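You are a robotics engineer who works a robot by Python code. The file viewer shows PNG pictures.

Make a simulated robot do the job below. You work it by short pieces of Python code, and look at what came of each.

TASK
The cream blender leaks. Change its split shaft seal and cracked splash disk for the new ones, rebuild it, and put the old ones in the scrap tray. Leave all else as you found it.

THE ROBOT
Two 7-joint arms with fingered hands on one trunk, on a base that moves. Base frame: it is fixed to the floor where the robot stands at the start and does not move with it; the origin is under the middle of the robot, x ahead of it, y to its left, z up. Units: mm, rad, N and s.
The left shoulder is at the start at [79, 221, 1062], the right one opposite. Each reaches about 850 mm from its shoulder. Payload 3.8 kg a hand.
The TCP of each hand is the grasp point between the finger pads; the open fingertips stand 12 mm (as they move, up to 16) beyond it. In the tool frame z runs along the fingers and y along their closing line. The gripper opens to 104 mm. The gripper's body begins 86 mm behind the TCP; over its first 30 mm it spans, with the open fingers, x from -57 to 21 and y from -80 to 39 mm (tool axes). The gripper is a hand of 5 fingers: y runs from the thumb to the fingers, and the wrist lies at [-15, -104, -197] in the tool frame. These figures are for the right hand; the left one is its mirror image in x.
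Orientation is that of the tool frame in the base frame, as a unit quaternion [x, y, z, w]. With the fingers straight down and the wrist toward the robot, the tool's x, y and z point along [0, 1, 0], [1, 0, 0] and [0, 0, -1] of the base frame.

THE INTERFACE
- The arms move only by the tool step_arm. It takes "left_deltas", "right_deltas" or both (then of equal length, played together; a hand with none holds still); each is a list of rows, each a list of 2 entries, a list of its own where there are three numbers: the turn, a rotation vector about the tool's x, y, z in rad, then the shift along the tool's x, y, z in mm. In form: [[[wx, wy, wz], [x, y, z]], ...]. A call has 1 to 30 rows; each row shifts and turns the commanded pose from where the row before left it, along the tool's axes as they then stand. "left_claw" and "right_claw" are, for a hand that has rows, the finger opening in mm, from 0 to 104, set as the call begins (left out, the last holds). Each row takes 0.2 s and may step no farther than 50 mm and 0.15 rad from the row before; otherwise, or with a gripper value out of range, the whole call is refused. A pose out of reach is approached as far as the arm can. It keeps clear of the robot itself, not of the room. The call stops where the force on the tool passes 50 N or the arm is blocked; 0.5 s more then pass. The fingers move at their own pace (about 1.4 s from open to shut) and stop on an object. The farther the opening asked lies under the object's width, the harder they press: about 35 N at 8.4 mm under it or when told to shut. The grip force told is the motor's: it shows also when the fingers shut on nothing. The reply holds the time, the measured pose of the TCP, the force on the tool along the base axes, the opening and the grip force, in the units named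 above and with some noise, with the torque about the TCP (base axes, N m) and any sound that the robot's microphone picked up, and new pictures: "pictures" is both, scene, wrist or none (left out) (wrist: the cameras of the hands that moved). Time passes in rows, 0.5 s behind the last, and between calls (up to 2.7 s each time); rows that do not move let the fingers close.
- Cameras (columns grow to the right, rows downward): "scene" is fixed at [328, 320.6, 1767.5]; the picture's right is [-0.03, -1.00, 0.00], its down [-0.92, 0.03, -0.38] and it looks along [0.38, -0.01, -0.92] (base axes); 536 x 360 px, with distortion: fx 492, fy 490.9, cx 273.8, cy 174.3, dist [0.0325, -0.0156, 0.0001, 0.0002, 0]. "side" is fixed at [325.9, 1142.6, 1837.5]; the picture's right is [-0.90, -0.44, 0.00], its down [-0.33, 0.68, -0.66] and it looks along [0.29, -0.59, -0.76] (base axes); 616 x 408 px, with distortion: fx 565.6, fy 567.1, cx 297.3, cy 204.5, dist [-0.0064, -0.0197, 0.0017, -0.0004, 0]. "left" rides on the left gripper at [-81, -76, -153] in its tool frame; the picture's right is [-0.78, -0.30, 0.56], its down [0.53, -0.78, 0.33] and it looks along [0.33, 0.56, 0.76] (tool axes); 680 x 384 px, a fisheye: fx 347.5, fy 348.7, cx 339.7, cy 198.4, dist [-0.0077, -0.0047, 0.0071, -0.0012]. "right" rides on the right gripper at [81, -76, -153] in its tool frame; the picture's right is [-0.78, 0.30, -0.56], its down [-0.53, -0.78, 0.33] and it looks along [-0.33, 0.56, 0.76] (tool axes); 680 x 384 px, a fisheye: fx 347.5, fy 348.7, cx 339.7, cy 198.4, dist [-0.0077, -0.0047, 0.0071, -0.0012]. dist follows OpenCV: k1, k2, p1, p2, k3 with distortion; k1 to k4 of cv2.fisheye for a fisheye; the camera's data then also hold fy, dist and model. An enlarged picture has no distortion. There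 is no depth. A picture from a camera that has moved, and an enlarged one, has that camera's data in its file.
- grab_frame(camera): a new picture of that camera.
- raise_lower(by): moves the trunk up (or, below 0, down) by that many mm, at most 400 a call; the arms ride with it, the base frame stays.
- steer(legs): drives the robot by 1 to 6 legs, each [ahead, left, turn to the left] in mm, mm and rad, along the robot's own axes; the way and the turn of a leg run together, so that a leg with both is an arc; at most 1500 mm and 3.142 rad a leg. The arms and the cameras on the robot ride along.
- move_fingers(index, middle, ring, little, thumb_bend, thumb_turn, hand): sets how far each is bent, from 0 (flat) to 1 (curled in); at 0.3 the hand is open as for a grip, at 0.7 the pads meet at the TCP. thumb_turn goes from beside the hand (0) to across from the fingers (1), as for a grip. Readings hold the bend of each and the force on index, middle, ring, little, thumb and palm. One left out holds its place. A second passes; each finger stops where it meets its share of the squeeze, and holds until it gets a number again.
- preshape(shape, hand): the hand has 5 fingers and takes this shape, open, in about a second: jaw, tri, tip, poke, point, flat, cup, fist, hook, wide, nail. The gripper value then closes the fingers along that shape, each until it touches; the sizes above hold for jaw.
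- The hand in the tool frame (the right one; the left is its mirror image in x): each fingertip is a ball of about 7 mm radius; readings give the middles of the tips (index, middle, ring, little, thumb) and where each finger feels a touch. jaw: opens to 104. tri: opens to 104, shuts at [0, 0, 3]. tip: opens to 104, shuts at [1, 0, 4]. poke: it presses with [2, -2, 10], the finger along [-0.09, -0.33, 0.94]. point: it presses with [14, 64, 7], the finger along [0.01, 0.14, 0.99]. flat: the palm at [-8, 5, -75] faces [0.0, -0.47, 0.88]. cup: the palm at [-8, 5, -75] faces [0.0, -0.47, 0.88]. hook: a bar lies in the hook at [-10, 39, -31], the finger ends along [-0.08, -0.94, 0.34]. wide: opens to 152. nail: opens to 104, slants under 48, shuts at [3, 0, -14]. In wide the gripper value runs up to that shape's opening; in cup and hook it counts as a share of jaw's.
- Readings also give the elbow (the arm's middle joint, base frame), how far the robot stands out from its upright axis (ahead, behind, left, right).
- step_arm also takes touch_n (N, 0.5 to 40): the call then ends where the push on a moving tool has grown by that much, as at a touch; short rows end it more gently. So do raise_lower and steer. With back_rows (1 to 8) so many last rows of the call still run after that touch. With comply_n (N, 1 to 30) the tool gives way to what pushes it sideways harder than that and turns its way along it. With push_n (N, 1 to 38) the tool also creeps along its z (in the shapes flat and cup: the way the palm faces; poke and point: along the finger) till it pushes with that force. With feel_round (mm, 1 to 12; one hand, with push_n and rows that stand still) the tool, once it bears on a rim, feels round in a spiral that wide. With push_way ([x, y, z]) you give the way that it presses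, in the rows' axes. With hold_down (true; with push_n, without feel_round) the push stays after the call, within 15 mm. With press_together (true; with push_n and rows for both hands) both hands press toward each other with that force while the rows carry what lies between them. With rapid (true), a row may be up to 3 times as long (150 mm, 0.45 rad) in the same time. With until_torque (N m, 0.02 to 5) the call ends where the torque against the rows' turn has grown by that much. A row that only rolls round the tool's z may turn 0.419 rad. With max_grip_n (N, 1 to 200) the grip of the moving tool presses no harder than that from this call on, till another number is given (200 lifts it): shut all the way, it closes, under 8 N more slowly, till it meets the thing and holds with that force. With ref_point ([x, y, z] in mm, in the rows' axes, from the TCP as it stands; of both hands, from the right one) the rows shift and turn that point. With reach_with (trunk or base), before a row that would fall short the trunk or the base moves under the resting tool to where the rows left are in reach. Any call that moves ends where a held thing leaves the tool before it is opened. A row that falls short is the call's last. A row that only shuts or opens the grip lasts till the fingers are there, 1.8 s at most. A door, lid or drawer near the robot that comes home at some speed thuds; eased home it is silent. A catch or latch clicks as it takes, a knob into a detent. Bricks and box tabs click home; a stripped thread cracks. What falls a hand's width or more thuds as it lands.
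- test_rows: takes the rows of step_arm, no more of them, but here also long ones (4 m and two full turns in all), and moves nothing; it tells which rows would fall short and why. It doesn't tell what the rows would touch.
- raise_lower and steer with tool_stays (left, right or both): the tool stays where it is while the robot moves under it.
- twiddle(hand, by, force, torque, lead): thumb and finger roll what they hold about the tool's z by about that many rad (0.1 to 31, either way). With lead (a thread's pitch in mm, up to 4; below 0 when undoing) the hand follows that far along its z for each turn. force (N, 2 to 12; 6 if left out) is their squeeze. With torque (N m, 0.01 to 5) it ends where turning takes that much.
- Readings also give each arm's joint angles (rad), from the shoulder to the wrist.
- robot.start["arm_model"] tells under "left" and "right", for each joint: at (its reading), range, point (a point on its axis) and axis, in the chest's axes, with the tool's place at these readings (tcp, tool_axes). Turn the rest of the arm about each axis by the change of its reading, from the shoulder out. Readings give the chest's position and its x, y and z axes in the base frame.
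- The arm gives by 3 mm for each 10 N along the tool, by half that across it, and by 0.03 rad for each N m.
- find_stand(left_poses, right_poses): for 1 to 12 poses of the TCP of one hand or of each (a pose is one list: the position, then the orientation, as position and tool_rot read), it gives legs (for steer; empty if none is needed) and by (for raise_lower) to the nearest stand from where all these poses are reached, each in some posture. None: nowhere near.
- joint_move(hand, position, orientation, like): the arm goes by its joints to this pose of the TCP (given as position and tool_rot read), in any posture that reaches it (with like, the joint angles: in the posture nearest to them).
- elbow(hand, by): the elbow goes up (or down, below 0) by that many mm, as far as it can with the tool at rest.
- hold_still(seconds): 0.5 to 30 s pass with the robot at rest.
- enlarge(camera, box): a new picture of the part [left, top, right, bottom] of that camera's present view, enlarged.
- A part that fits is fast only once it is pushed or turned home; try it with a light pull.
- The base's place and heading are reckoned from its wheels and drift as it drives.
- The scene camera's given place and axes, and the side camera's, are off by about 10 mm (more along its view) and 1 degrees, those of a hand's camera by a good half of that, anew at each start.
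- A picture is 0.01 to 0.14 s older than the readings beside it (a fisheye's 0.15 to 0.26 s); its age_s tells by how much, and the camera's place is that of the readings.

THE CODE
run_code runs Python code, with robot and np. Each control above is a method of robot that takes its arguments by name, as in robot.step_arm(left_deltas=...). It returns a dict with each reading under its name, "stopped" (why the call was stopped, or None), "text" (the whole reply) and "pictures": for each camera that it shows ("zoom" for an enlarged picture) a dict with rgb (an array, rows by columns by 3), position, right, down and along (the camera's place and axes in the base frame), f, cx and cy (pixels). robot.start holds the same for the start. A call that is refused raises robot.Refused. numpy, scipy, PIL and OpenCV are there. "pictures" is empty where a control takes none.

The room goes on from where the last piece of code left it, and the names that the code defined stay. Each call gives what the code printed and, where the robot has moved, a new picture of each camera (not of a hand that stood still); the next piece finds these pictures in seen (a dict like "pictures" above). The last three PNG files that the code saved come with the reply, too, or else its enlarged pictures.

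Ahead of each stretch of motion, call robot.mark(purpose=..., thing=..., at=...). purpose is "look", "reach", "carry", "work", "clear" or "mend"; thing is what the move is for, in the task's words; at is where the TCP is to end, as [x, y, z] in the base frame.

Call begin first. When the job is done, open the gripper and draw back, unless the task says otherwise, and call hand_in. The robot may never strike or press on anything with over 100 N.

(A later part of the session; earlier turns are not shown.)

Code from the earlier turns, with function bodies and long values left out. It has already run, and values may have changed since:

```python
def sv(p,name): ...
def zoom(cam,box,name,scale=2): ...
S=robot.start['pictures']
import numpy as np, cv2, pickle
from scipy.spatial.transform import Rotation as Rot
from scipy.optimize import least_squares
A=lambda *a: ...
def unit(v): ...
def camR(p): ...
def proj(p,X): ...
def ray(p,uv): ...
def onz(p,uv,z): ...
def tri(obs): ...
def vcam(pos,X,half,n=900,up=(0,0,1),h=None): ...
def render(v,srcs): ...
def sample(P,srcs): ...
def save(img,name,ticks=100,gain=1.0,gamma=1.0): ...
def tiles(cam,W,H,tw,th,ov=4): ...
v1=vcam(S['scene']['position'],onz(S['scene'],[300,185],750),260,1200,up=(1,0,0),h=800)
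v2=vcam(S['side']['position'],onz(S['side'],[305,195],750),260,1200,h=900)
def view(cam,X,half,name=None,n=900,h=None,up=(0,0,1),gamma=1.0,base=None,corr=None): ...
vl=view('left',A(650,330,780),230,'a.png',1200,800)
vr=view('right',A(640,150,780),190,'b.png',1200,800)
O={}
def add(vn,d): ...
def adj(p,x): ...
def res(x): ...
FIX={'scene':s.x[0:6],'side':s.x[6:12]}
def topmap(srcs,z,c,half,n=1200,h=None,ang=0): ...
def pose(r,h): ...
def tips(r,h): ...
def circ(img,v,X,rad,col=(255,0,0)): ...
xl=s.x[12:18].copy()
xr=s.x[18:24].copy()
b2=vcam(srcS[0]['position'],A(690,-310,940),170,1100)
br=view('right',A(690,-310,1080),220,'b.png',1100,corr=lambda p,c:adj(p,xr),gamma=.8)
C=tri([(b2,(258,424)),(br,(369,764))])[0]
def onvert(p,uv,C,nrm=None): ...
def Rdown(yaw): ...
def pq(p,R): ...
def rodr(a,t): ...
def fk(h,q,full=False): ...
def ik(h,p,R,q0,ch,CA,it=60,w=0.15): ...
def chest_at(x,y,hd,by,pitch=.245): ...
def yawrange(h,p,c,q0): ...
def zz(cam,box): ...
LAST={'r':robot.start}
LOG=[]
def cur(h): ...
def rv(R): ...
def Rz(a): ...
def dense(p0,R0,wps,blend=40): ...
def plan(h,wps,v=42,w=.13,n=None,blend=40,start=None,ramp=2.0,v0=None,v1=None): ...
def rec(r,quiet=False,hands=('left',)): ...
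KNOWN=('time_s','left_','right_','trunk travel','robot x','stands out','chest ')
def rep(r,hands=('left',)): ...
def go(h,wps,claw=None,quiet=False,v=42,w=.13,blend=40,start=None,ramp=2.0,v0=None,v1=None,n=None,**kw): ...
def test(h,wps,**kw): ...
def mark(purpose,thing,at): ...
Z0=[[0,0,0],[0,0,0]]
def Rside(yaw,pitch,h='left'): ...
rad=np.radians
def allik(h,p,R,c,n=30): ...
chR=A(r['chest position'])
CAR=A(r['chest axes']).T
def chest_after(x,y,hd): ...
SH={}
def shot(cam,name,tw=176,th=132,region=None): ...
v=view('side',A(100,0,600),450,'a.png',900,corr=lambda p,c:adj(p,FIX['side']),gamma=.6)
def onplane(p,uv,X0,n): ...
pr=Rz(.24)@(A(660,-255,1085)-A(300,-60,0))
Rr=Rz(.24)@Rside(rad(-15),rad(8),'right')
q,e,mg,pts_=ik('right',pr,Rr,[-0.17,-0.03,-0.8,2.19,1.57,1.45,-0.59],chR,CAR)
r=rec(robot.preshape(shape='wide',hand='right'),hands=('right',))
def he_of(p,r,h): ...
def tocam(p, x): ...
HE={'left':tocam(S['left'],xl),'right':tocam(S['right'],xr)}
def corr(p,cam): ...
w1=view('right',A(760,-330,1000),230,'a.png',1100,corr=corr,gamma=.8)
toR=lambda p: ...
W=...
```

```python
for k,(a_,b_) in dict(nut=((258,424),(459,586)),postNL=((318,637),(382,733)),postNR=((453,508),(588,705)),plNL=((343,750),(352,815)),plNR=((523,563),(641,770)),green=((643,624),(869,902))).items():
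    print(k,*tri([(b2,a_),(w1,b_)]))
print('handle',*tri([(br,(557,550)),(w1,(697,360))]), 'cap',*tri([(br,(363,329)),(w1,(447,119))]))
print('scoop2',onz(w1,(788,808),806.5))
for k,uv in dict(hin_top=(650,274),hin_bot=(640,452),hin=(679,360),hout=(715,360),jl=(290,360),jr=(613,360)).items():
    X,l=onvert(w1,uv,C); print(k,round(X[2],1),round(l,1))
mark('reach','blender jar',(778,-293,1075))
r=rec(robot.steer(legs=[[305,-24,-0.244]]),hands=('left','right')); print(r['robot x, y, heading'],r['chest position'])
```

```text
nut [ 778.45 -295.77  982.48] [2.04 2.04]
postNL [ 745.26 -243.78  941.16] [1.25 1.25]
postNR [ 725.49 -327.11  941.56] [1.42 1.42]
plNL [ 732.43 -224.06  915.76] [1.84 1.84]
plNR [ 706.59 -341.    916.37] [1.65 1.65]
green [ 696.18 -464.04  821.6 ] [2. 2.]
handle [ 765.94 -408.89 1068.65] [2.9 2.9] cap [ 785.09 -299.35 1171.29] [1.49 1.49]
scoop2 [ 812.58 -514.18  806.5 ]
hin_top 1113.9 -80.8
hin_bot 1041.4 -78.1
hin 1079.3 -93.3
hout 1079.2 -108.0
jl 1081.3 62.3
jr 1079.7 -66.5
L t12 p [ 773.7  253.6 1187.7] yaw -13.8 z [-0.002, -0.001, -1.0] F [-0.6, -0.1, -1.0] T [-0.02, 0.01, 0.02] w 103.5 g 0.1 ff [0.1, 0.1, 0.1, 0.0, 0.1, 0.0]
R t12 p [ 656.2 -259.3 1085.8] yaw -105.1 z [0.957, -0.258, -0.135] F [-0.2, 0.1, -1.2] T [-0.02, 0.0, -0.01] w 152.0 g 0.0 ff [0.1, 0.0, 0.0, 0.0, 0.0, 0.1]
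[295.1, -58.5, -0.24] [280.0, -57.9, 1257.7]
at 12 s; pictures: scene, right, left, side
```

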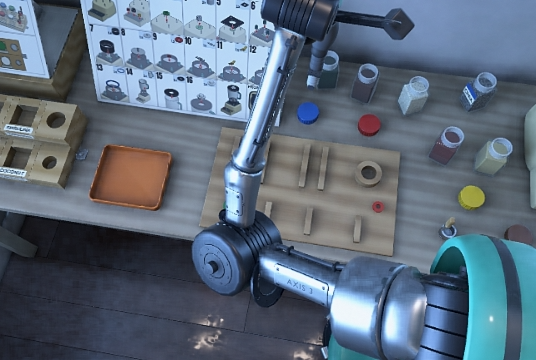

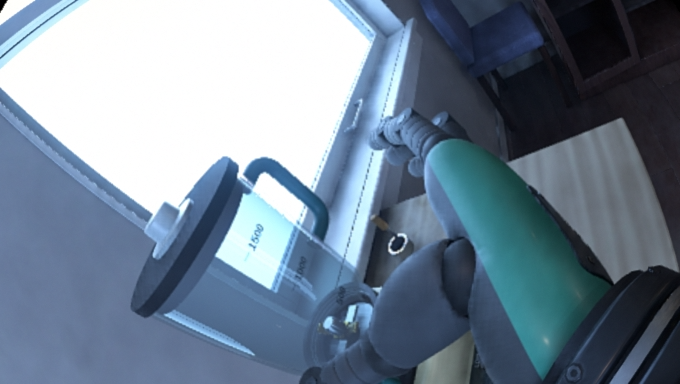

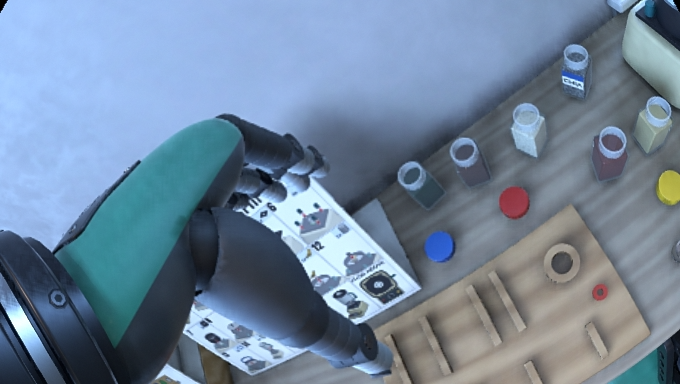

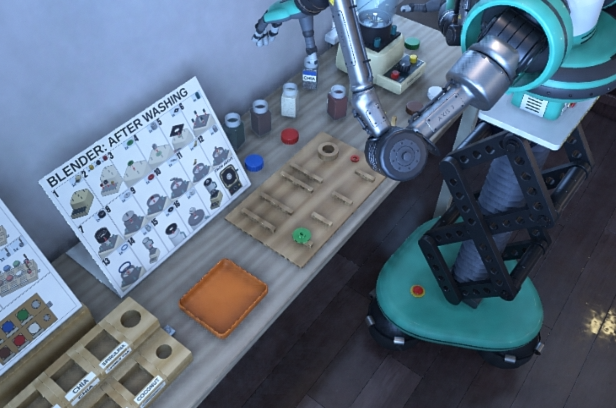

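```python
a=shot('left','l3',region=(370,0,680,384)); b=shot('right','r3',region=(120,130,440,384))
def sview(name,X,half,out=None,n=1000,h=None,up=(0,0,1),gamma=1.):
    s_=SH[name]; T=[corr(t,s_['cam']) for t in s_['tiles']]; B=corr(s_['base'],s_['cam'])
    v=vcam(B['position'],X,half,n,up,h); v['rgb']=render(v,[B]+sorted(T,key=lambda t:t['f'])); v['shot']=name; v['B']=B
    if out: save(v['rgb'],out,gamma=gamma)
    return v
u3=sview('l3',A(720,190,815),190,'a.png',1200,1000,up=(1,0,0))
u4=sview('r3',A(778,-300,1070),150,'b.png',1100,gamma=.8)
u5=sview('r1',A(700,250,815),270,'c.png',1200,800)
```

```text
at 12 s; pictures: a.png, b.png, c.png
```

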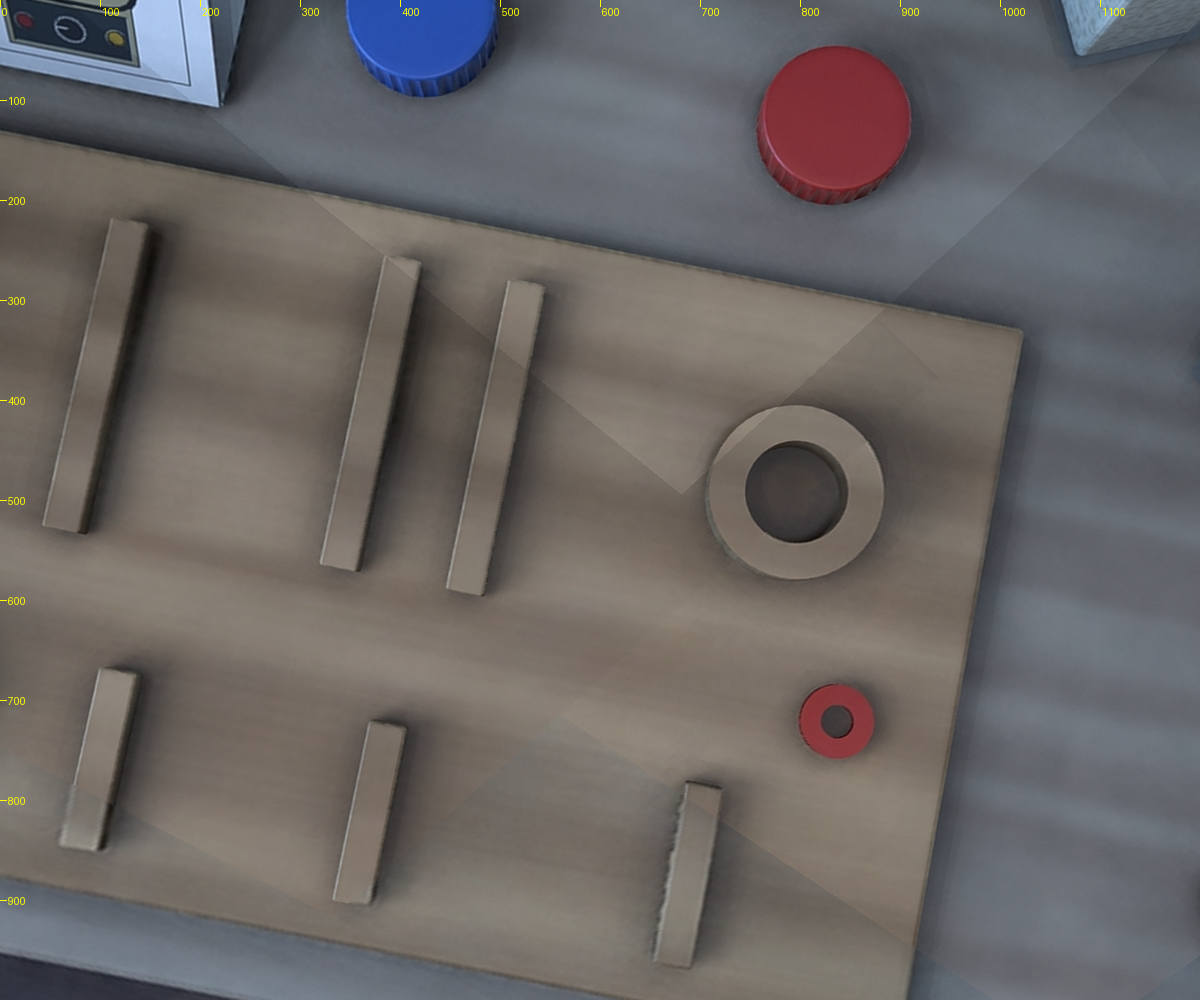

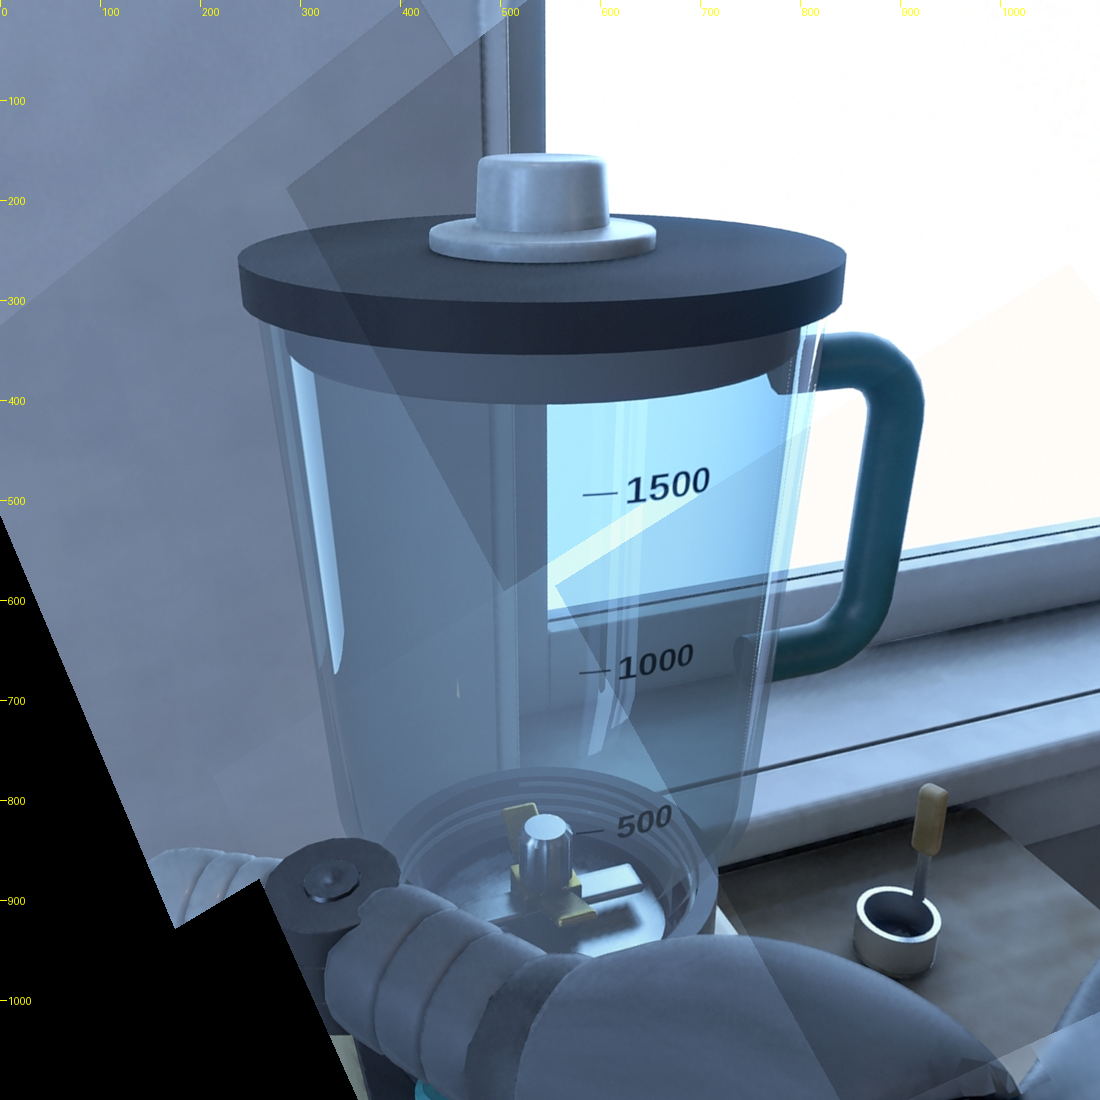

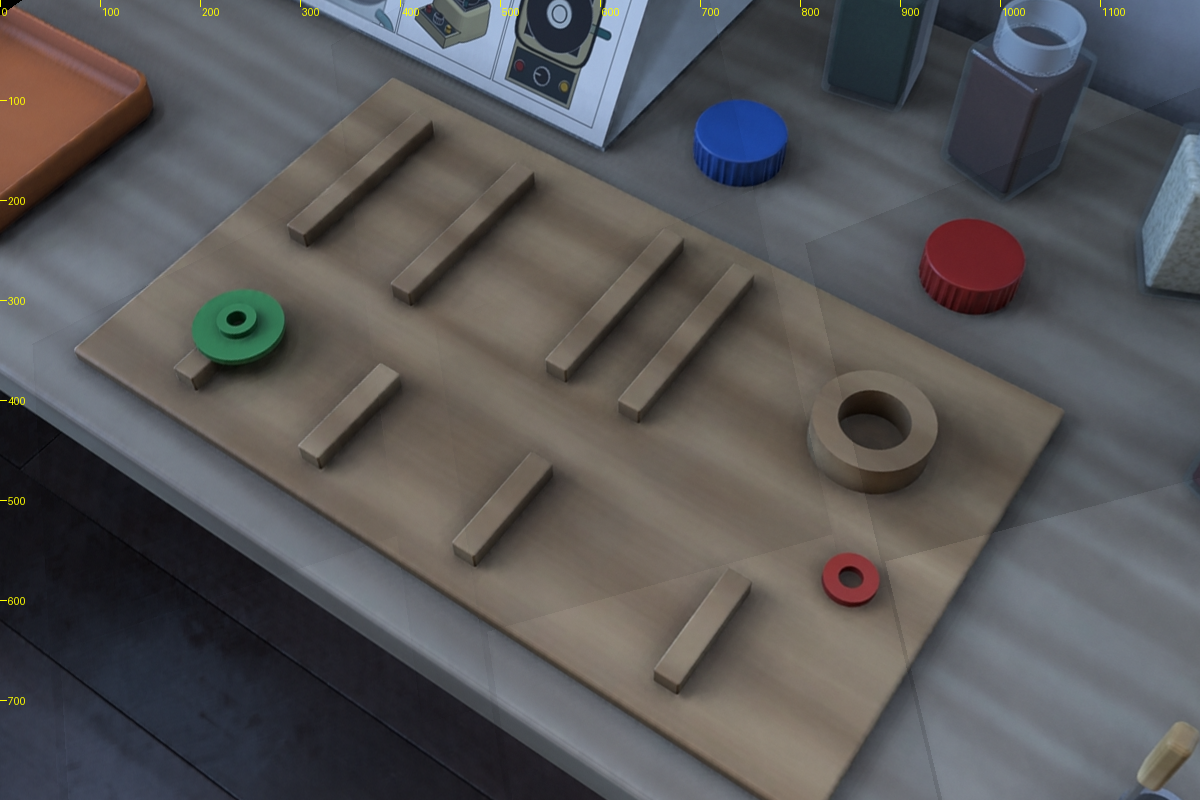

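```python
lib3='''
OBS=[]; VIEWS={}
def reg(key,cam,raw,used,v,pre,d,sig=1.0):
    VIEWS.setdefault(key,dict(cam=cam,pos=A(raw['position']),R=camR(raw),pre=pre))
    for k,uv in d.items(): OBS.append((key,k,camR(used)@ray(v,uv),sig/v['f']))
def regs(v,d,pre=False,sig=1.0):
    s_=SH[v['shot']]; reg(v['shot'],s_['cam'],s_['base'],v['B'],v,pre,d,sig)
CAL=dict(x=np.zeros(27),P={},dv={})
CI={'left':0,'right':6,'scene':12,'side':18}
def campose(cam,pos,R,pre,x,dv=None):
    c=x[CI[cam]:CI[cam]+6]; R2=R@cv2.Rodrigues(R.T@c[:3])[0].T; p2=pos+R.T@c[3:]
    if dv is not None: R2=R2@cv2.Rodrigues(dv[:3].copy())[0].T; p2=p2+dv[3:]
    if pre:
        Z=rodr(A(0,0,1),x[26]); o=A(300,-60,0); p2=Z@(p2-o)+o+A(x[24],x[25],0); R2=R2@Z.T
    return p2,R2
def corr(p,cam,pre=None):
    if pre is None: pre=cam in('scene','side')
    p2,R2=campose(cam,A(p['position']),camR(p),pre,CAL['x']); q=dict(p); q['position']=p2; q['right'],q['down'],q['along']=R2; return q
def bundle(levels=(),known={},verbose=True,extra=None):
    names=sorted({o[1] for o in OBS}); keys=list(VIEWS); hk=[k for k in keys if VIEWS[k]['cam'] in('left','right')]
    X0=[]
    for n_ in names:
        M=np.zeros((3,3)); b=np.zeros(3)
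        for key,k,d,sg in OBS:
            if k==n_:
                w=VIEWS[key]; p,R=campose(w['cam'],w['pos'],w['R'],w['pre'],CAL['x']); dd=R.T@d; Q=np.eye(3)-np.outer(dd,dd); M+=Q; b+=Q@p
        X0.append(np.linalg.solve(M+1e-6*np.eye(3),b+1e-6*A(700,0,850)))
    ni={n_:i for i,n_ in enumerate(names)}; grp={}
    for key in keys:
        o=[o for o in OBS if o[0]==key]; grp[key]=(np.array([ni[t[1]] for t in o]),np.array([t[2] for t in o]),np.array([t[3] for t in o]))
    pr=np.r_[[.006]*3,[3.5]*3,[.006]*3,[3.5]*3,[.011]*3,[7]*3,[.011]*3,[7]*3,8,8,.012]; n0=27+6*len(hk)
    def res(x,det=False):
        X=x[n0:].reshape(-1,3); r=[x[:27]/pr]; D={}
        for key in keys:
            w=VIEWS[key]; dv=None
            if key in hk: i=27+6*hk.index(key); dv=x[i:i+6]; r.append(dv/A(.001,.001,.001,.4,.4,.4))
            p,R=campose(w['cam'],w['pos'],w['R'],w['pre'],x,dv); idx,d,sg=grp[key]
            e=(unit((X[idx]-p)@R.T)-d)/sg[:,None]; r.append(e.ravel()); D[key]=(np.linalg.norm(e,axis=1),idx,dv)
        for lv in levels:
            z=np.array([X[ni[k],2] for k in names if lv(k)]); r.append((z-z.mean())/.2)
        for k,(val,sg) in known.items(): r.append((X[ni[k]]-A(val))/A(sg))
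        if extra: r.append(extra(x,{k:X[ni[k]] for k in names}))
        return D if det else np.concatenate(r)
    s=least_squares(res,np.r_[CAL['x'],np.zeros(6*len(hk)),np.ravel(X0)],x_scale='jac',loss='soft_l1',f_scale=2.5)
    CAL['x']=s.x[:27]; CAL['P']=dict(zip(names,s.x[n0:].reshape(-1,3))); sd=np.sqrt(np.diag(np.linalg.pinv(s.jac.T@s.jac)))
    CAL['sd']=dict(zip(names,sd[n0:].reshape(-1,3)))
    if verbose:
        for key,(e,idx,dv) in res(s.x,True).items(): print(key,'rms %.1f'%np.sqrt(np.mean(e**2)),'worst',names[idx[e.argmax()]],round(e.max(),1),'' if dv is None else np.r_[dv[:3]*1e3,dv[3:]].round(1))
        for c,i in CI.items(): print(c,np.degrees(s.x[i:i+3]),s.x[i+3:i+6],'sd',np.degrees(sd[i:i+3]),sd[i+3:i+6])
        print('odo',s.x[24:26],np.degrees(s.x[26]),sd[24:26])
    return CAL['P']
def sview(name,X,half,out=None,n=1000,h=None,up=(0,0,1),gamma=1.):
    s_=SH[name]; pre=s_.get('pre',False); T=[corr(t,s_['cam'],pre) for t in s_['tiles']]; B=corr(s_['base'],s_['cam'],pre)
    v=vcam(B['position'],X,half,n,up,h); v['rgb']=render(v,[B]+sorted(T,key=lambda t:t['f'])); v['shot']=name; v['B']=B
    if out: save(v['rgb'],out,gamma=gamma)
    return v
'''
open('lib3.py','w').write(lib3); exec(lib3)
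for k in('l1','r1','r2'): SH[k]['pre']=True
g=lambda vn:{k:O[k][vn] for k in O if vn in O[k]}
reg('scene','scene',S['scene'],S['scene'],v1,True,g('v1')); reg('side','side',S['side'],S['side'],v2,True,g('v2'))
reg('l0','left',S['left'],S['left'],vl,True,g('vl'),1.3); reg('r0','right',S['right'],S['right'],vr,True,g('vr'),1.3)
reg('side','side',S['side'],adj(S['side'],FIX['side']),b2,True,dict(nut=(258,424),postNL=(318,637),postNR=(453,508),postFL=(71,572),plNL=(343,750),plNR=(523,563),plFL=(1,654),green=(643,624)),1.5)
reg('r0','right',br['raw'],br['src'],br,True,dict(nut=(369,764),postFL=(234,850),postNL=(333,904),plFL=(186,901),cap=(363,329),m1500=(420,476),m1000=(419,580),m500=(418,691)),1.5)
reg('r2','right',w1['raw'],w1['src'],w1,True,dict(nut=(459,586),postNL=(382,733),postNR=(588,705),plNL=(352,815),plNR=(641,770),plFL=(299,695),green=(869,902),cap=(447,119),m1500=(459,300),m1000=(461,415),m500=(463,529),scoop2=(788,773)),1.3)
regs(u3,dict(L2a=(43,525),L2b=(80,532),L2c=(111,219),L2d=(148,225),L3a=(321,564),L3b=(358,571),L3c=(385,256),L3d=(421,262),L4a=(447,588),L4b=(484,595),L4c=(508,280),L4d=(544,286),S2a=(60,844),S2b=(97,851),S2c=(100,668),S2d=(137,674),S3a=(333,898),S3b=(371,905),S3c=(369,720),S3d=(406,727),S4c=(686,782),S4d=(722,789),S4a=(654,961),S4b=(691,968),ring=(796,492),seal=(837,721),redcap=(836,117),bFR=(1023,330)),sig=1.3)
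regs(u4,dict(nut=(545,826),cap=(543,160),m1500=(583,495),m1000=(579,673),m500=(575,833),scoop2=(898,914)),sig=1.5)
regs(u5,dict(bFL=(393,78),bNL=(74,349),bFR=(1064,409),L1a=(288,225),L1b=(305,235),L2a=(391,284),L2b=(410,294),L3a=(545,360),L3b=(565,371),L4a=(618,402),L4b=(638,412),S1a=(175,369),S1b=(193,379),S2a=(299,446),S2b=(319,458),S3a=(453,543),S3b=(474,556),S4a=(654,671),S4b=(677,685),disk=(236,318),ring=(875,420),seal=(851,577),redcap=(973,255)),pre=True,sig=1.3)
LV=[lambda k:k[0]=='b' and k[1] in 'FN',lambda k:k[0] in 'LS' and k[1].isdigit(),lambda k:k.startswith('post'),lambda k:k.startswith('pl')]
ex=lambda x,X:(X['cap'][:2]-X['nut'][:2])/.5
P=bundle(LV,extra=ex)
for k in ['nut','cap','postNL','postNR','postFL','plNL','plNR','plFL','bFR','bNL','ring','seal','disk','S4a','green']: print(k,P[k],CAL['sd'][k])
```

```text
scene rms 1.0 worst S4a 2.1 
side rms 1.1 worst L2b 2.6 
l0 rms 0.9 worst S4a 2.3 [ 0.   0.   0.1 -0.  -0.   0.2]
r0 rms 0.6 worst m1000 0.8 [ 0.2 -0.4 -0.8  0.3 -0.2  0. ]
r2 rms 0.6 worst postNL 1.0 [ 0.5  0.3 -0.1 -0.   0.  -0.1]
l3 rms 0.8 worst redcap 1.6 [ 0.1  0.1 -0.   0.   0.  -0.2]
r3 rms 0.2 worst m500 0.4 [-0.2 -0.   0.  -0.  -0.   0.1]
r1 rms 0.7 worst redcap 1.3 [-0.4  0.6  0.9 -0.2  0.1 -0. ]
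left [-0.46  0.02  0.07] [1.64 6.65 3.86] sd [0.13 0.13 0.11] [1.97 1.65 1.78]
right [-0.93  0.67  0.01] [ 1.62 -3.29  1.69] sd [0.09 0.09 0.12] [1.06 0.92 2.46]
scene [ 0.09 -0.67  0.6 ] [-7.86 -8.87 -6.71] sd [0.18 0.18 0.12] [3.39 3.54 2.51]
side [ 0.4   0.28 -0.42] [ 0.18 -0.98 -2.62] sd [0.1  0.11 0.11] [3.64 2.92 4.14]
odo [-5.  -1.2] 0.09775854511914481 [1.66 1.28]
nut [ 775.65 -296.78  980.42] [1.77 2.29 2.01]
cap [ 775.74 -296.54 1169.97] [1.82 2.31 1.68]
postNL [ 742.12 -244.77  939.35] [1.69 2.2  2.09]
postNR [ 722.52 -328.61  939.38] [1.73 2.44 2.1 ]
postFL [ 826.74 -262.44  939.36] [1.89 2.32 2.1 ]
plNL [ 728.98 -224.61  914.01] [1.66 2.17 2.17]
plNR [ 703.49 -342.52  914.09] [1.71 2.5  2.17]
plFL [ 846.69 -250.13  914.1 ] [1.94 2.22 2.17]
bFR [776.93  53.44 806.34] [1.63 1.78 2.39]
bNL [625.75 485.09 806.29] [2.17 2.31 2.39]
ring [722.75 129.97 826.27] [1.62 1.77 2.35]
seal [651.76 116.48 812.97] [1.54 1.77 2.38]
disk [660.57 414.2  825.8 ] [2.02 2.15 2.37]
S4a [578.97 174.7  817.01] [1.57 1.83 2.34]
green [ 692.62 -465.22  819.5 ] [2.04 3.35 2.76]
at 12 s; pictures: none, as the robot has not moved
```

```python
AX=A(775.7,-296.7)
RJ=Rside(rad(-18),rad(8),'right'); aj=A(np.cos(rad(-18)),np.sin(rad(-18)),0)
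pj=A(*AX,1078)
mark('reach','blender jar',pj)
r=go('right',[(pj-aj*22+A(0,0,1),RJ)],v=35)
r=go('right',[(pj+aj*2,RJ)],v=5,ramp=.5,touch_n=3)
print(r['right_joint angles'],r['chest position'],r['right_fingertips'])
```

```text
R t13 p [ 755.3 -288.9 1078.6] yaw -108.1 z [0.941, -0.308, -0.141] F [-0.1, 0.2, 0.3] T [-0.02, 0.0, -0.03] w 152.0 g 0.0 ff [0.1, 0.0, 0.0, 0.0, 0.0, 0.1]
   stopped: None ["right joints allow a turn about the tool's z of: [6.283, -0.349]"]
R t15 p [ 776.8 -296.1 1077.4] yaw -107.8 z [0.942, -0.302, -0.145] F [-2.2, 1.9, 1.3] T [0.02, 0.02, 0.0] w 152.0 g 0.1 ff [0.0, 0.0, 0.0, 0.1, 2.5, 0.0]
   stopped: stopped in row 6 (right hand): the force on the tool changed by as much as was asked; the commanded pose now lies on the row's line, as far along as the tool got ["right joints allow a turn about the tool's z of: [6.283, -0.349]", "stopped in row 6 (right hand): the force on the tool changed by as much as was asked; the commanded pose now lies on the row's line, as far along as the tool got"]
[2.002, 0.005, -2.438, 1.873, 0.908, -1.885, -2.168] [281.3, -57.7, 1257.4] [[6.0, 82.2, -14.4], [-10.6, 82.8, -13.4], [-28.2, 83.1, -16.7], [-45.6, 77.5, -38.7], [0.3, -84.0, -14.8]]
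at 15 s; pictures: scene, right, side
```

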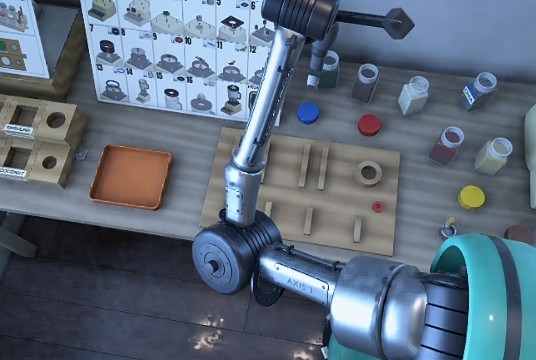

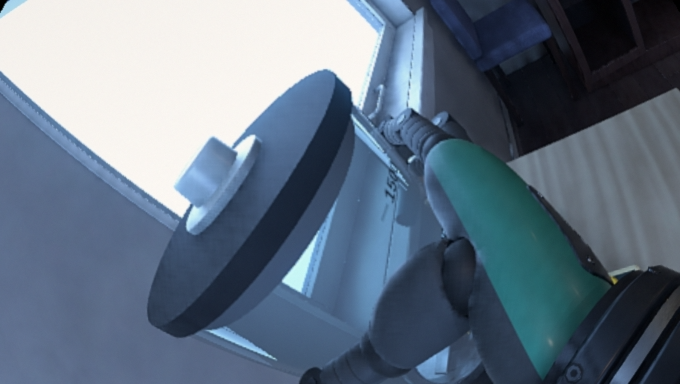

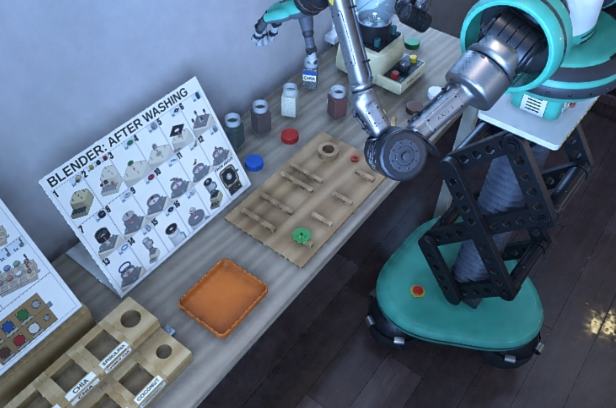

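```python
print(r['text'])
SIDE0=view('side',A(776,-297,960),110,'a.png',900,corr=corr,gamma=.8)
```

```text
time_s: 15.4
left_position: [774.0, 252.8, 1187.7]
left_tool_rot: [0.788, 0.616, -0.001, 0.0]
left_wrist_force: [0.0, 0.0, 0.5]
left_torque: [0.0, 0.03, 0.0]
left_gripper_width: 103.5
left_gripper_force: 0.2
left_shape: jaw
left_bend: [0.3, 0.3, 0.3, 0.3, 0.3, 0.97]
left_finger forces: [0.1, 0.1, 0.0, 0.0, 0.1, 0.0]
left_fingertips: [[-6.1, 58.2, 2.5], [11.1, 58.9, 4.4], [28.3, 59.8, -0.1], [43.5, 57.0, -19.4], [0.7, -58.8, 2.8]]
left_joint angles: [0.311, 1.007, 0.522, 2.103, 1.147, -1.89, 0.213]
left_elbow: [495.9, 380.2, 1126.2]
right_position: [776.8, -296.1, 1077.4]
right_tool_rot: [0.747, -0.119, 0.646, 0.099]
right_wrist_force: [-2.2, 1.9, 1.3]
right_torque: [0.02, 0.02, 0.0]
right_gripper_width: 152.0
right_gripper_force: 0.1
right_shape: wide
right_bend: [0.14, 0.16, 0.13, 0.0, 0.0, 1.0]
right_finger forces: [0.0, 0.0, 0.0, 0.1, 2.5, 0.0]
right_fingertips: [[6.0, 82.2, -14.4], [-10.6, 82.8, -13.4], [-28.2, 83.1, -16.7], [-45.6, 77.5, -38.7], [0.3, -84.0, -14.8]]
right_touch: [-, -, -, -, [-1.8, -47.7, -37.7]]
right_joint angles: [2.002, 0.005, -2.438, 1.873, 0.908, -1.885, -2.168]
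right_elbow: [544.2, -334.6, 1341.8]
right joints allow a turn about the tool's z of: [6.283, -0.349]
trunk travel left (down, up): [-329.0, 128.0]
robot x, y, heading: [295.0, -58.4, -0.24]
stands out: [523.0, 351.0, 547.0, 325.0]
chest position: [281.3, -57.7, 1257.4]
chest axes: [[0.9695, -0.2412, -0.0444], [0.2415, 0.9704, -0.0005], [0.0432, -0.0103, 0.999]]
stopped in row 6 (right hand): the force on the tool changed by as much as was asked; the commanded pose now lies on the row's line, as far along as the tool got
at 15 s; pictures: a.png
```

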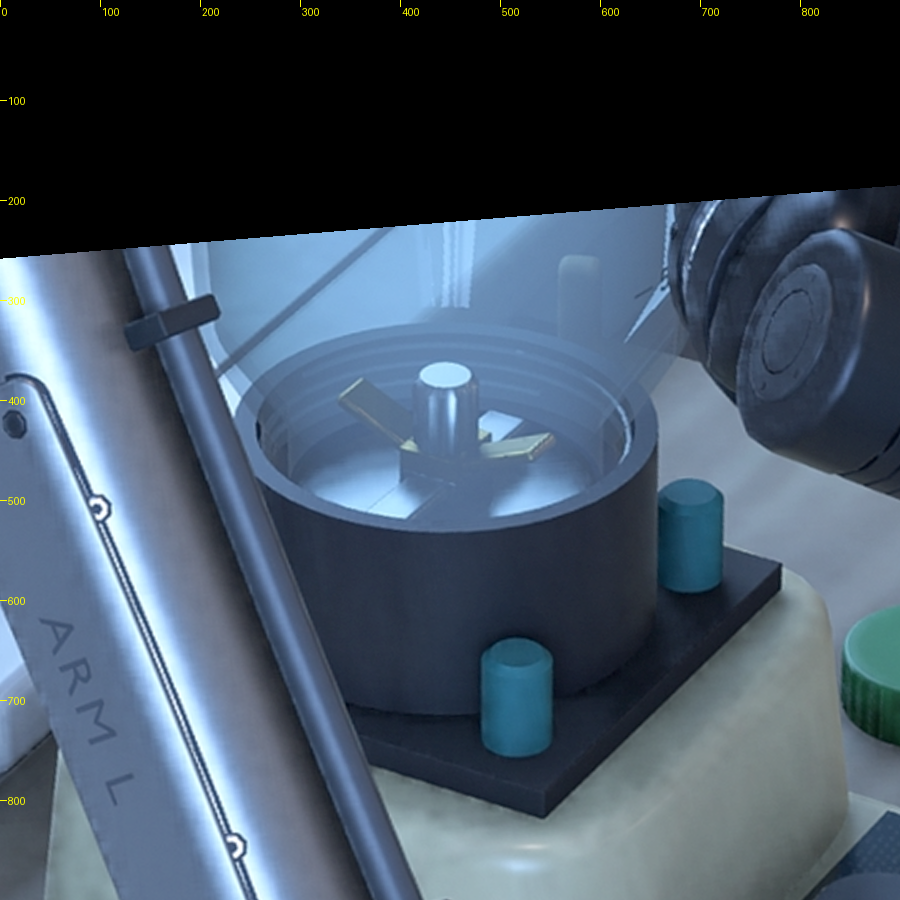

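```python
KNOWN=KNOWN+('right joints allow','left joints allow','stopped in')
def hold(h,claw,n=1,**kw):
    r=rec(robot.step_arm(**{h+'_deltas':[Z0]*n,h+'_claw':claw},**kw),hands=(h,))
    print('   tips',r[h+'_fingertips'],'touch',r.get(h+'_touch')); return r
r=hold('right',100,max_grip_n=35)
r=rec(robot.hold_still(seconds=.5),hands=('right',)); print(r['right_bend'],r['right_touch'])
```

```text
R t17 p [ 775.2 -297.8 1077.1] yaw -108.0 z [0.941, -0.306, -0.142] F [-2.6, 0.5, 0.8] T [-0.05, 0.04, -0.02] w 138.7 g 5.6 ff [4.8, 1.3, 2.1, 0.0, 7.8, 0.0]
   tips [[5.6, 71.3, -4.7], [-11.1, 70.6, -2.9], [-27.7, 68.1, -4.4], [-43.8, 61.5, -22.3], [-0.4, -82.8, -14.1]] touch [[8.0, 57.7, -27.9], [-10.9, 63.5, -2.1], [-27.2, 63.1, -4.1], None, [-0.9, -49.3, -36.7]]
R t17 p [ 775.2 -297.8 1077.1] yaw -108.2 z [0.94, -0.309, -0.142] F [-2.3, 0.8, 0.7] T [-0.05, 0.05, -0.03] w 139.6 g 5.0 ff [4.8, 1.3, 2.2, 0.0, 8.2, 0.0]
[0.23, 0.24, 0.24, 0.23, 0.0, 1.0] [[8.1, 58.8, -28.8], [-11.4, 63.6, -2.0], [-28.1, 62.8, -6.1], None, [-1.0, -49.5, -35.5]]
at 17 s; pictures: scene, right, side
```

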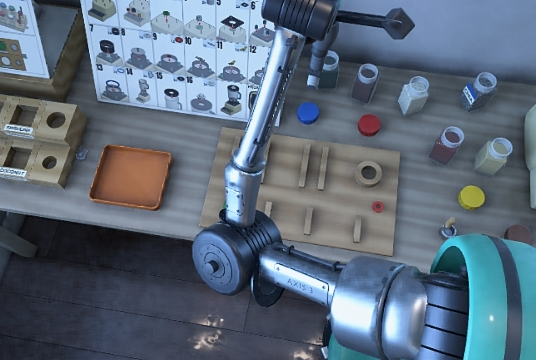

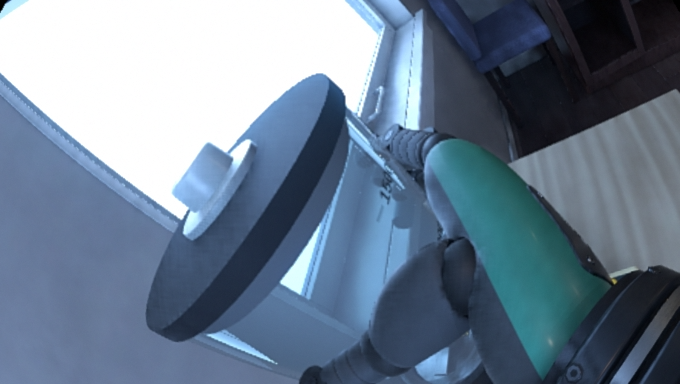

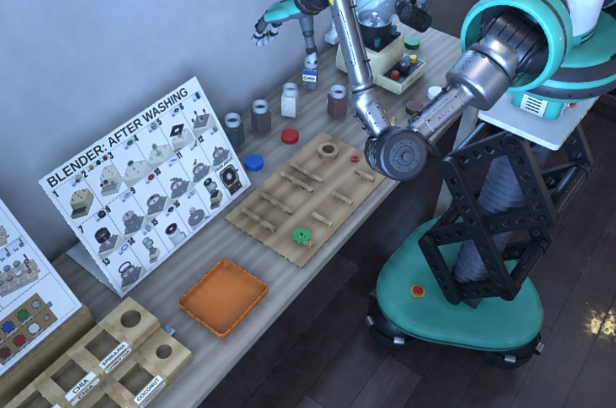

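```python
JAR0=dict(r=LOG[-1]); shot('right','rj0',region=(130,60,440,384))
r=rec(robot.move_fingers(hand='right',index=.3,middle=.4,ring=.4,little=.4,thumb_bend=.15),hands=('right',)); print(r['right_bend'],r['right_touch'],r['right_fingertips'])
```

```text
R t18 p [ 774.7 -298.8 1081.4] yaw -108.3 z [0.941, -0.308, -0.138] F [-4.4, -0.6, 8.5] T [0.35, -0.01, 0.0] w 127.1 g 35.8 ff [12.0, 8.5, 9.4, 7.7, 33.8, 0.0]
[0.21, 0.26, 0.27, 0.3, 0.0, 1.0] [[8.1, 54.6, -27.6], [-11.1, 61.8, 0.3], [-27.4, 61.0, -1.2], [-44.3, 53.6, -17.9], [-7.4, -48.8, -36.7]] [[6.2, 72.0, -4.4], [-12.0, 66.2, 0.3], [-28.1, 64.9, -3.5], [-45.9, 58.0, -18.9], [-17.3, -68.5, -6.6]]
at 18 s; pictures: scene, right, side, 150_zoom.png, 151_zoom.png, 152_zoom.png
```

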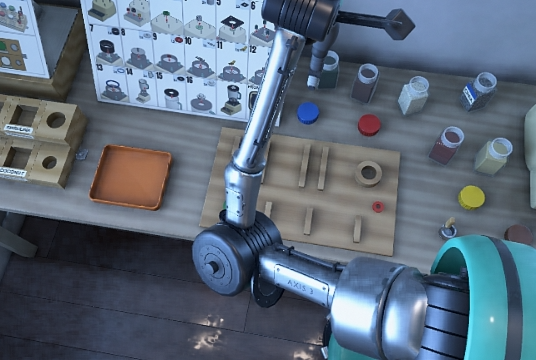

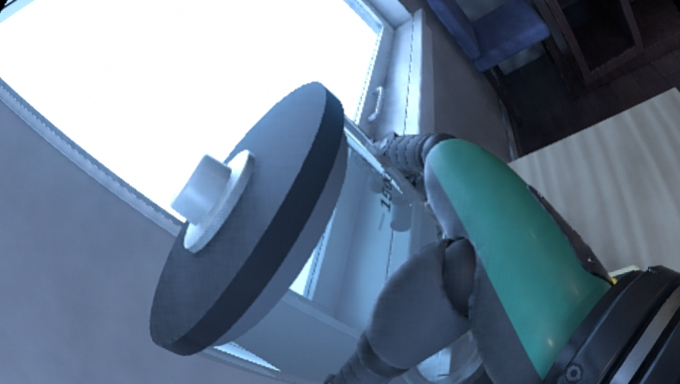

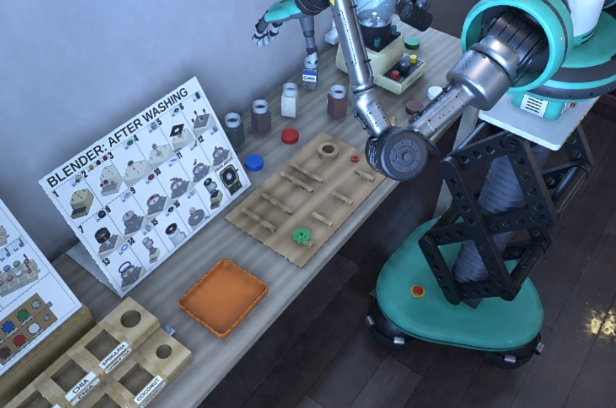

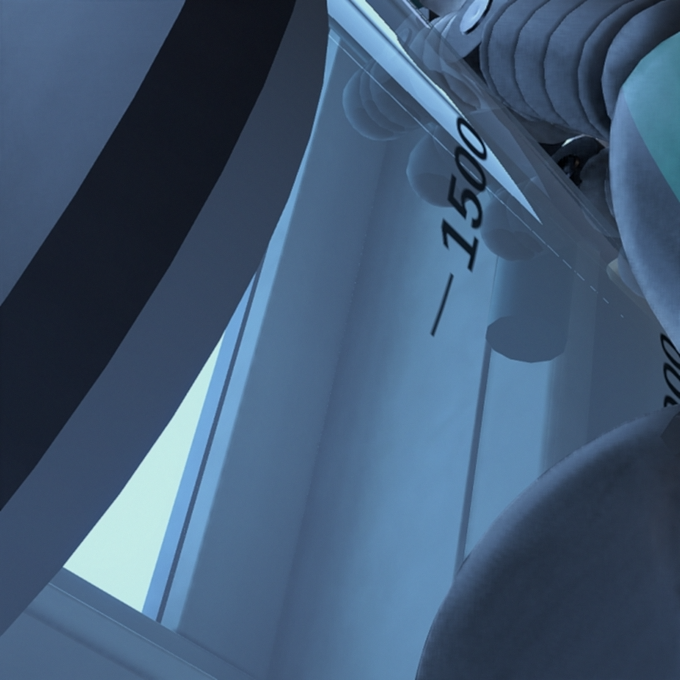

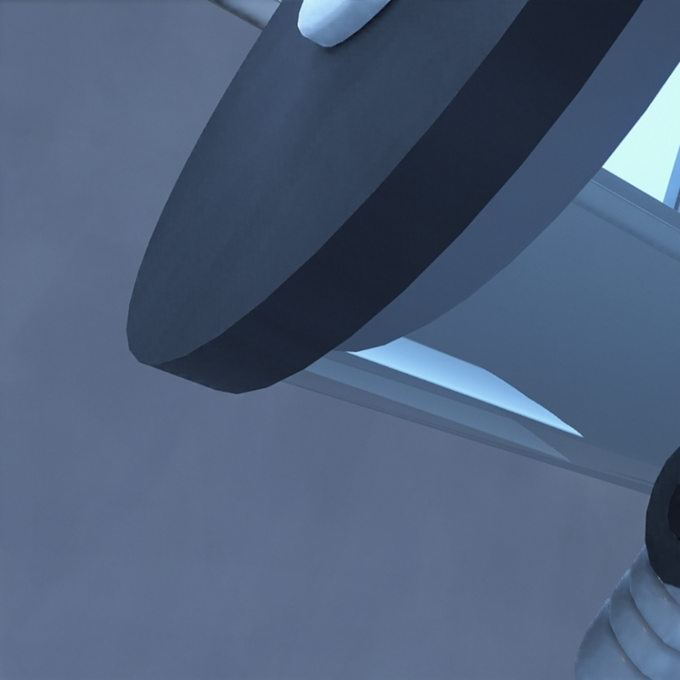

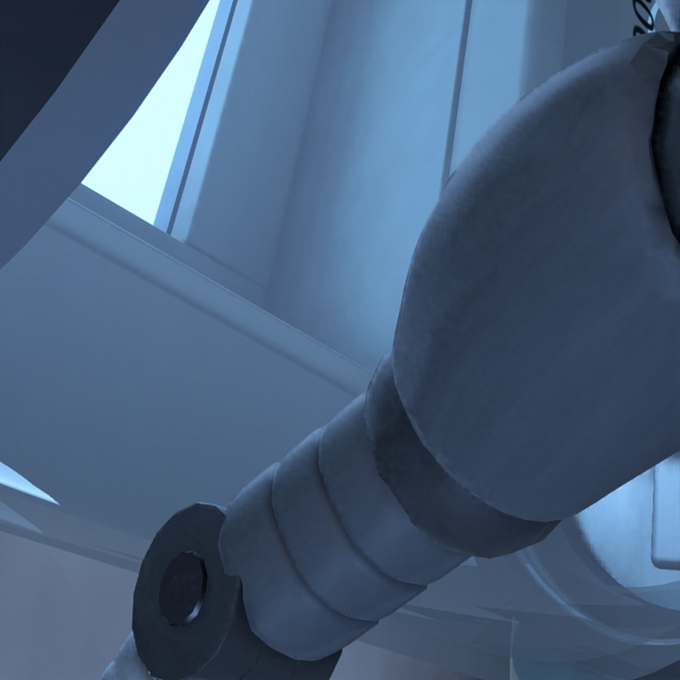

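```python
def rel(h,d,v=5,R=None,**kw):
    p,R0=cur(h); return go(h,[(p+A(d),R)],v=v,**{'ramp':.5,**kw})
mark('carry','blender jar',(585,-470,940))
r=rel('right',(0,0,14),v=2.5,touch_n=26)
print(r['right_touch'],r['right_fingertips'])
v=view('side',A(776,-297,960),110,'a.png',900,corr=corr,gamma=.8)
```

```text
R t20 p [ 779.4 -297.3 1089.2] yaw -107.9 z [0.943, -0.301, -0.142] F [1.7, 1.1, -10.0] T [0.45, -0.36, -0.03] w 126.9 g 38.8 ff [10.6, 8.8, 9.5, 9.2, 39.5, 0.0]
[[7.9, 55.4, -25.8], [-12.7, 62.6, -0.1], [-30.0, 61.6, -2.5], [-45.5, 55.1, -19.2], [-10.2, -49.3, -37.0]] [[5.7, 72.3, -3.0], [-13.2, 66.0, -0.1], [-30.1, 64.8, -3.1], [-46.0, 58.6, -20.3], [-22.2, -68.0, -7.5]]
at 20 s; pictures: scene, right, left, side, a.png
```

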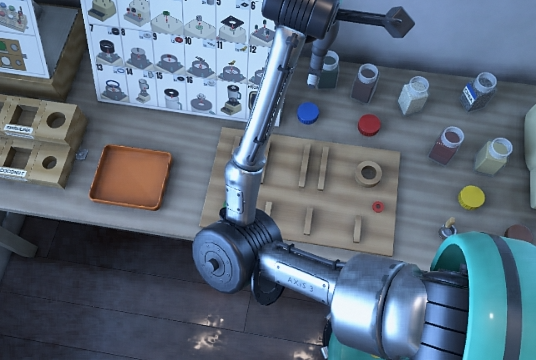

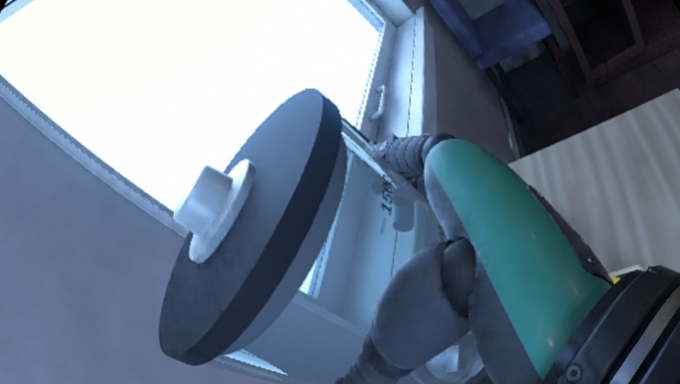

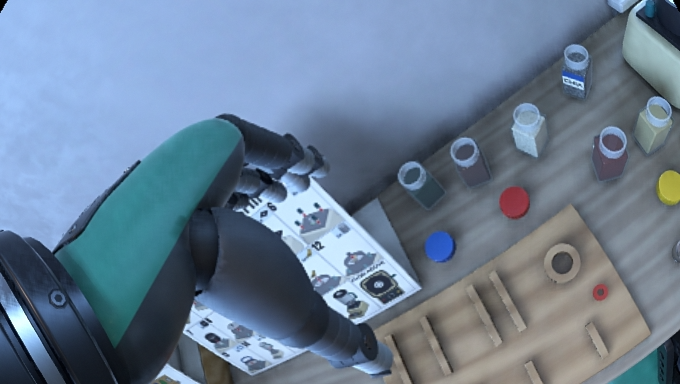

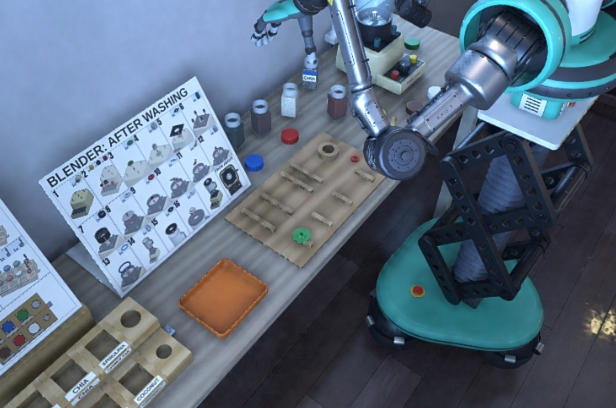

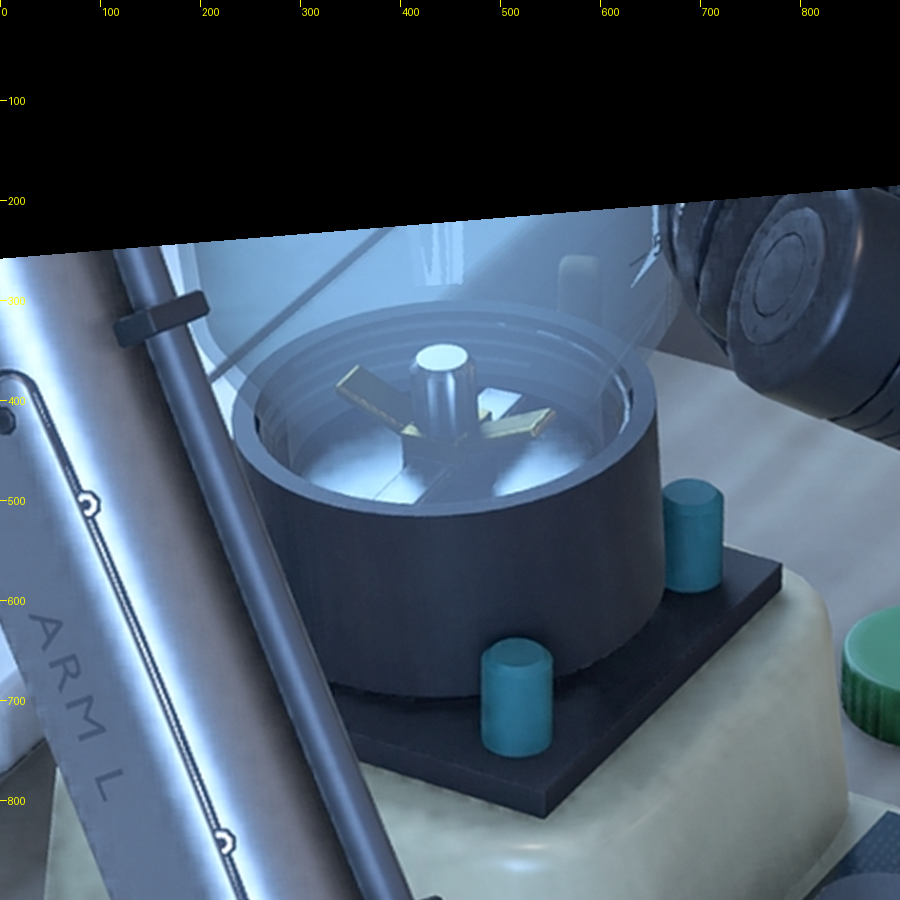

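```python
mark('mend','blender jar',(776,-297,1079))
r=rel('right',(-1,0,-12),v=3,touch_n=14)
print(r['right_touch'],r['right_fingertips'])
v=view('side',A(776,-297,960),110,'a.png',900,corr=corr,gamma=.8)
def chest(): r=LAST['r']; return A(r['chest position']),A(r['chest axes']).T
for yaw in (-102,-90,-75,-60):
  for pit in (12,):
    R=Rside(rad(yaw),rad(pit),'left')
    for d in (0,120):
        p=A(*AX,953)-R[:,2]*d
        q,e,mg,pts_=ik('left',p,R,r['left_joint angles'],*chest()); print(yaw,d,q,round(e,1),round(mg,2),'el',pts_[3],'wr',pts_[5])
print('right wrist',fk('right',r['right_joint angles'],True)[2][5]@chest()[1].T+chest()[0])
```

```text
R t21 p [ 774.9 -298.1 1081.3] yaw -107.9 z [0.943, -0.303, -0.138] F [-2.6, 0.7, 7.7] T [0.46, -0.09, 0.11] w 126.9 g 34.9 ff [12.3, 8.3, 7.5, 7.1, 35.0, 0.0]
[[8.5, 54.8, -26.0], [-12.0, 61.9, 0.9], [-27.6, 60.7, -1.3], [-45.5, 54.7, -17.6], [-7.8, -49.0, -36.7]] [[6.6, 72.1, -3.5], [-12.0, 65.2, 0.1], [-28.6, 65.1, -3.4], [-45.8, 58.2, -20.0], [-19.1, -67.8, -6.0]]
-102 0 [ 0.38  0.23 -0.69  1.49  1.22 -0.32  0.6 ] 0.0 0.63 el [498.42 164.96 991.67] wr [714.36 -83.27 979.3 ]
-102 120 [ 0.19  0.27 -0.3   1.68  1.36 -0.65  0.39] 0.0 0.67 el [456.06 198.46 979.48] wr [ 738.77   31.55 1004.28]
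-90 0 [ 0.22  0.11 -0.61  1.59  0.42 -0.28  1.22] 0.0 0.51 el [450.3  143.25 973.16] wr [ 671.34 -100.67  979.27]
-90 120 [ 0.01  0.27 -0.34  1.89  0.9  -0.44  0.79] 0.0 0.62 el [405.66 208.28 970.92] wr [ 671.34   16.7  1004.25]
-75 0 [ 0.08 -0.06 -0.57  1.63 -0.54 -0.34  1.96] 0.0 0.34 el [399.52 106.   966.75] wr [ 624.19 -134.34  979.26]
-75 120 [-0.21  0.1  -0.39  2.04  0.02 -0.37  1.42] 0.0 0.47 el [332.34 175.56 966.65] wr [ 593.79  -20.98 1004.22]
-60 0 [ 0.07 -0.13 -0.68  1.58 -1.17 -0.6   2.54] 0.0 0.27 el [389.64  84.03 969.97] wr [ 587.34 -179.07  979.28]
-60 120 [-0.33 -0.03 -0.55  2.06 -0.99 -0.47  2.21] 0.0 0.37 el [285.53 142.75 975.67] wr [ 528.64  -77.43 1004.22]
right wrist [ 618.72 -137.71 1097.35]
at 21 s; pictures: scene, right, side, a.png
```

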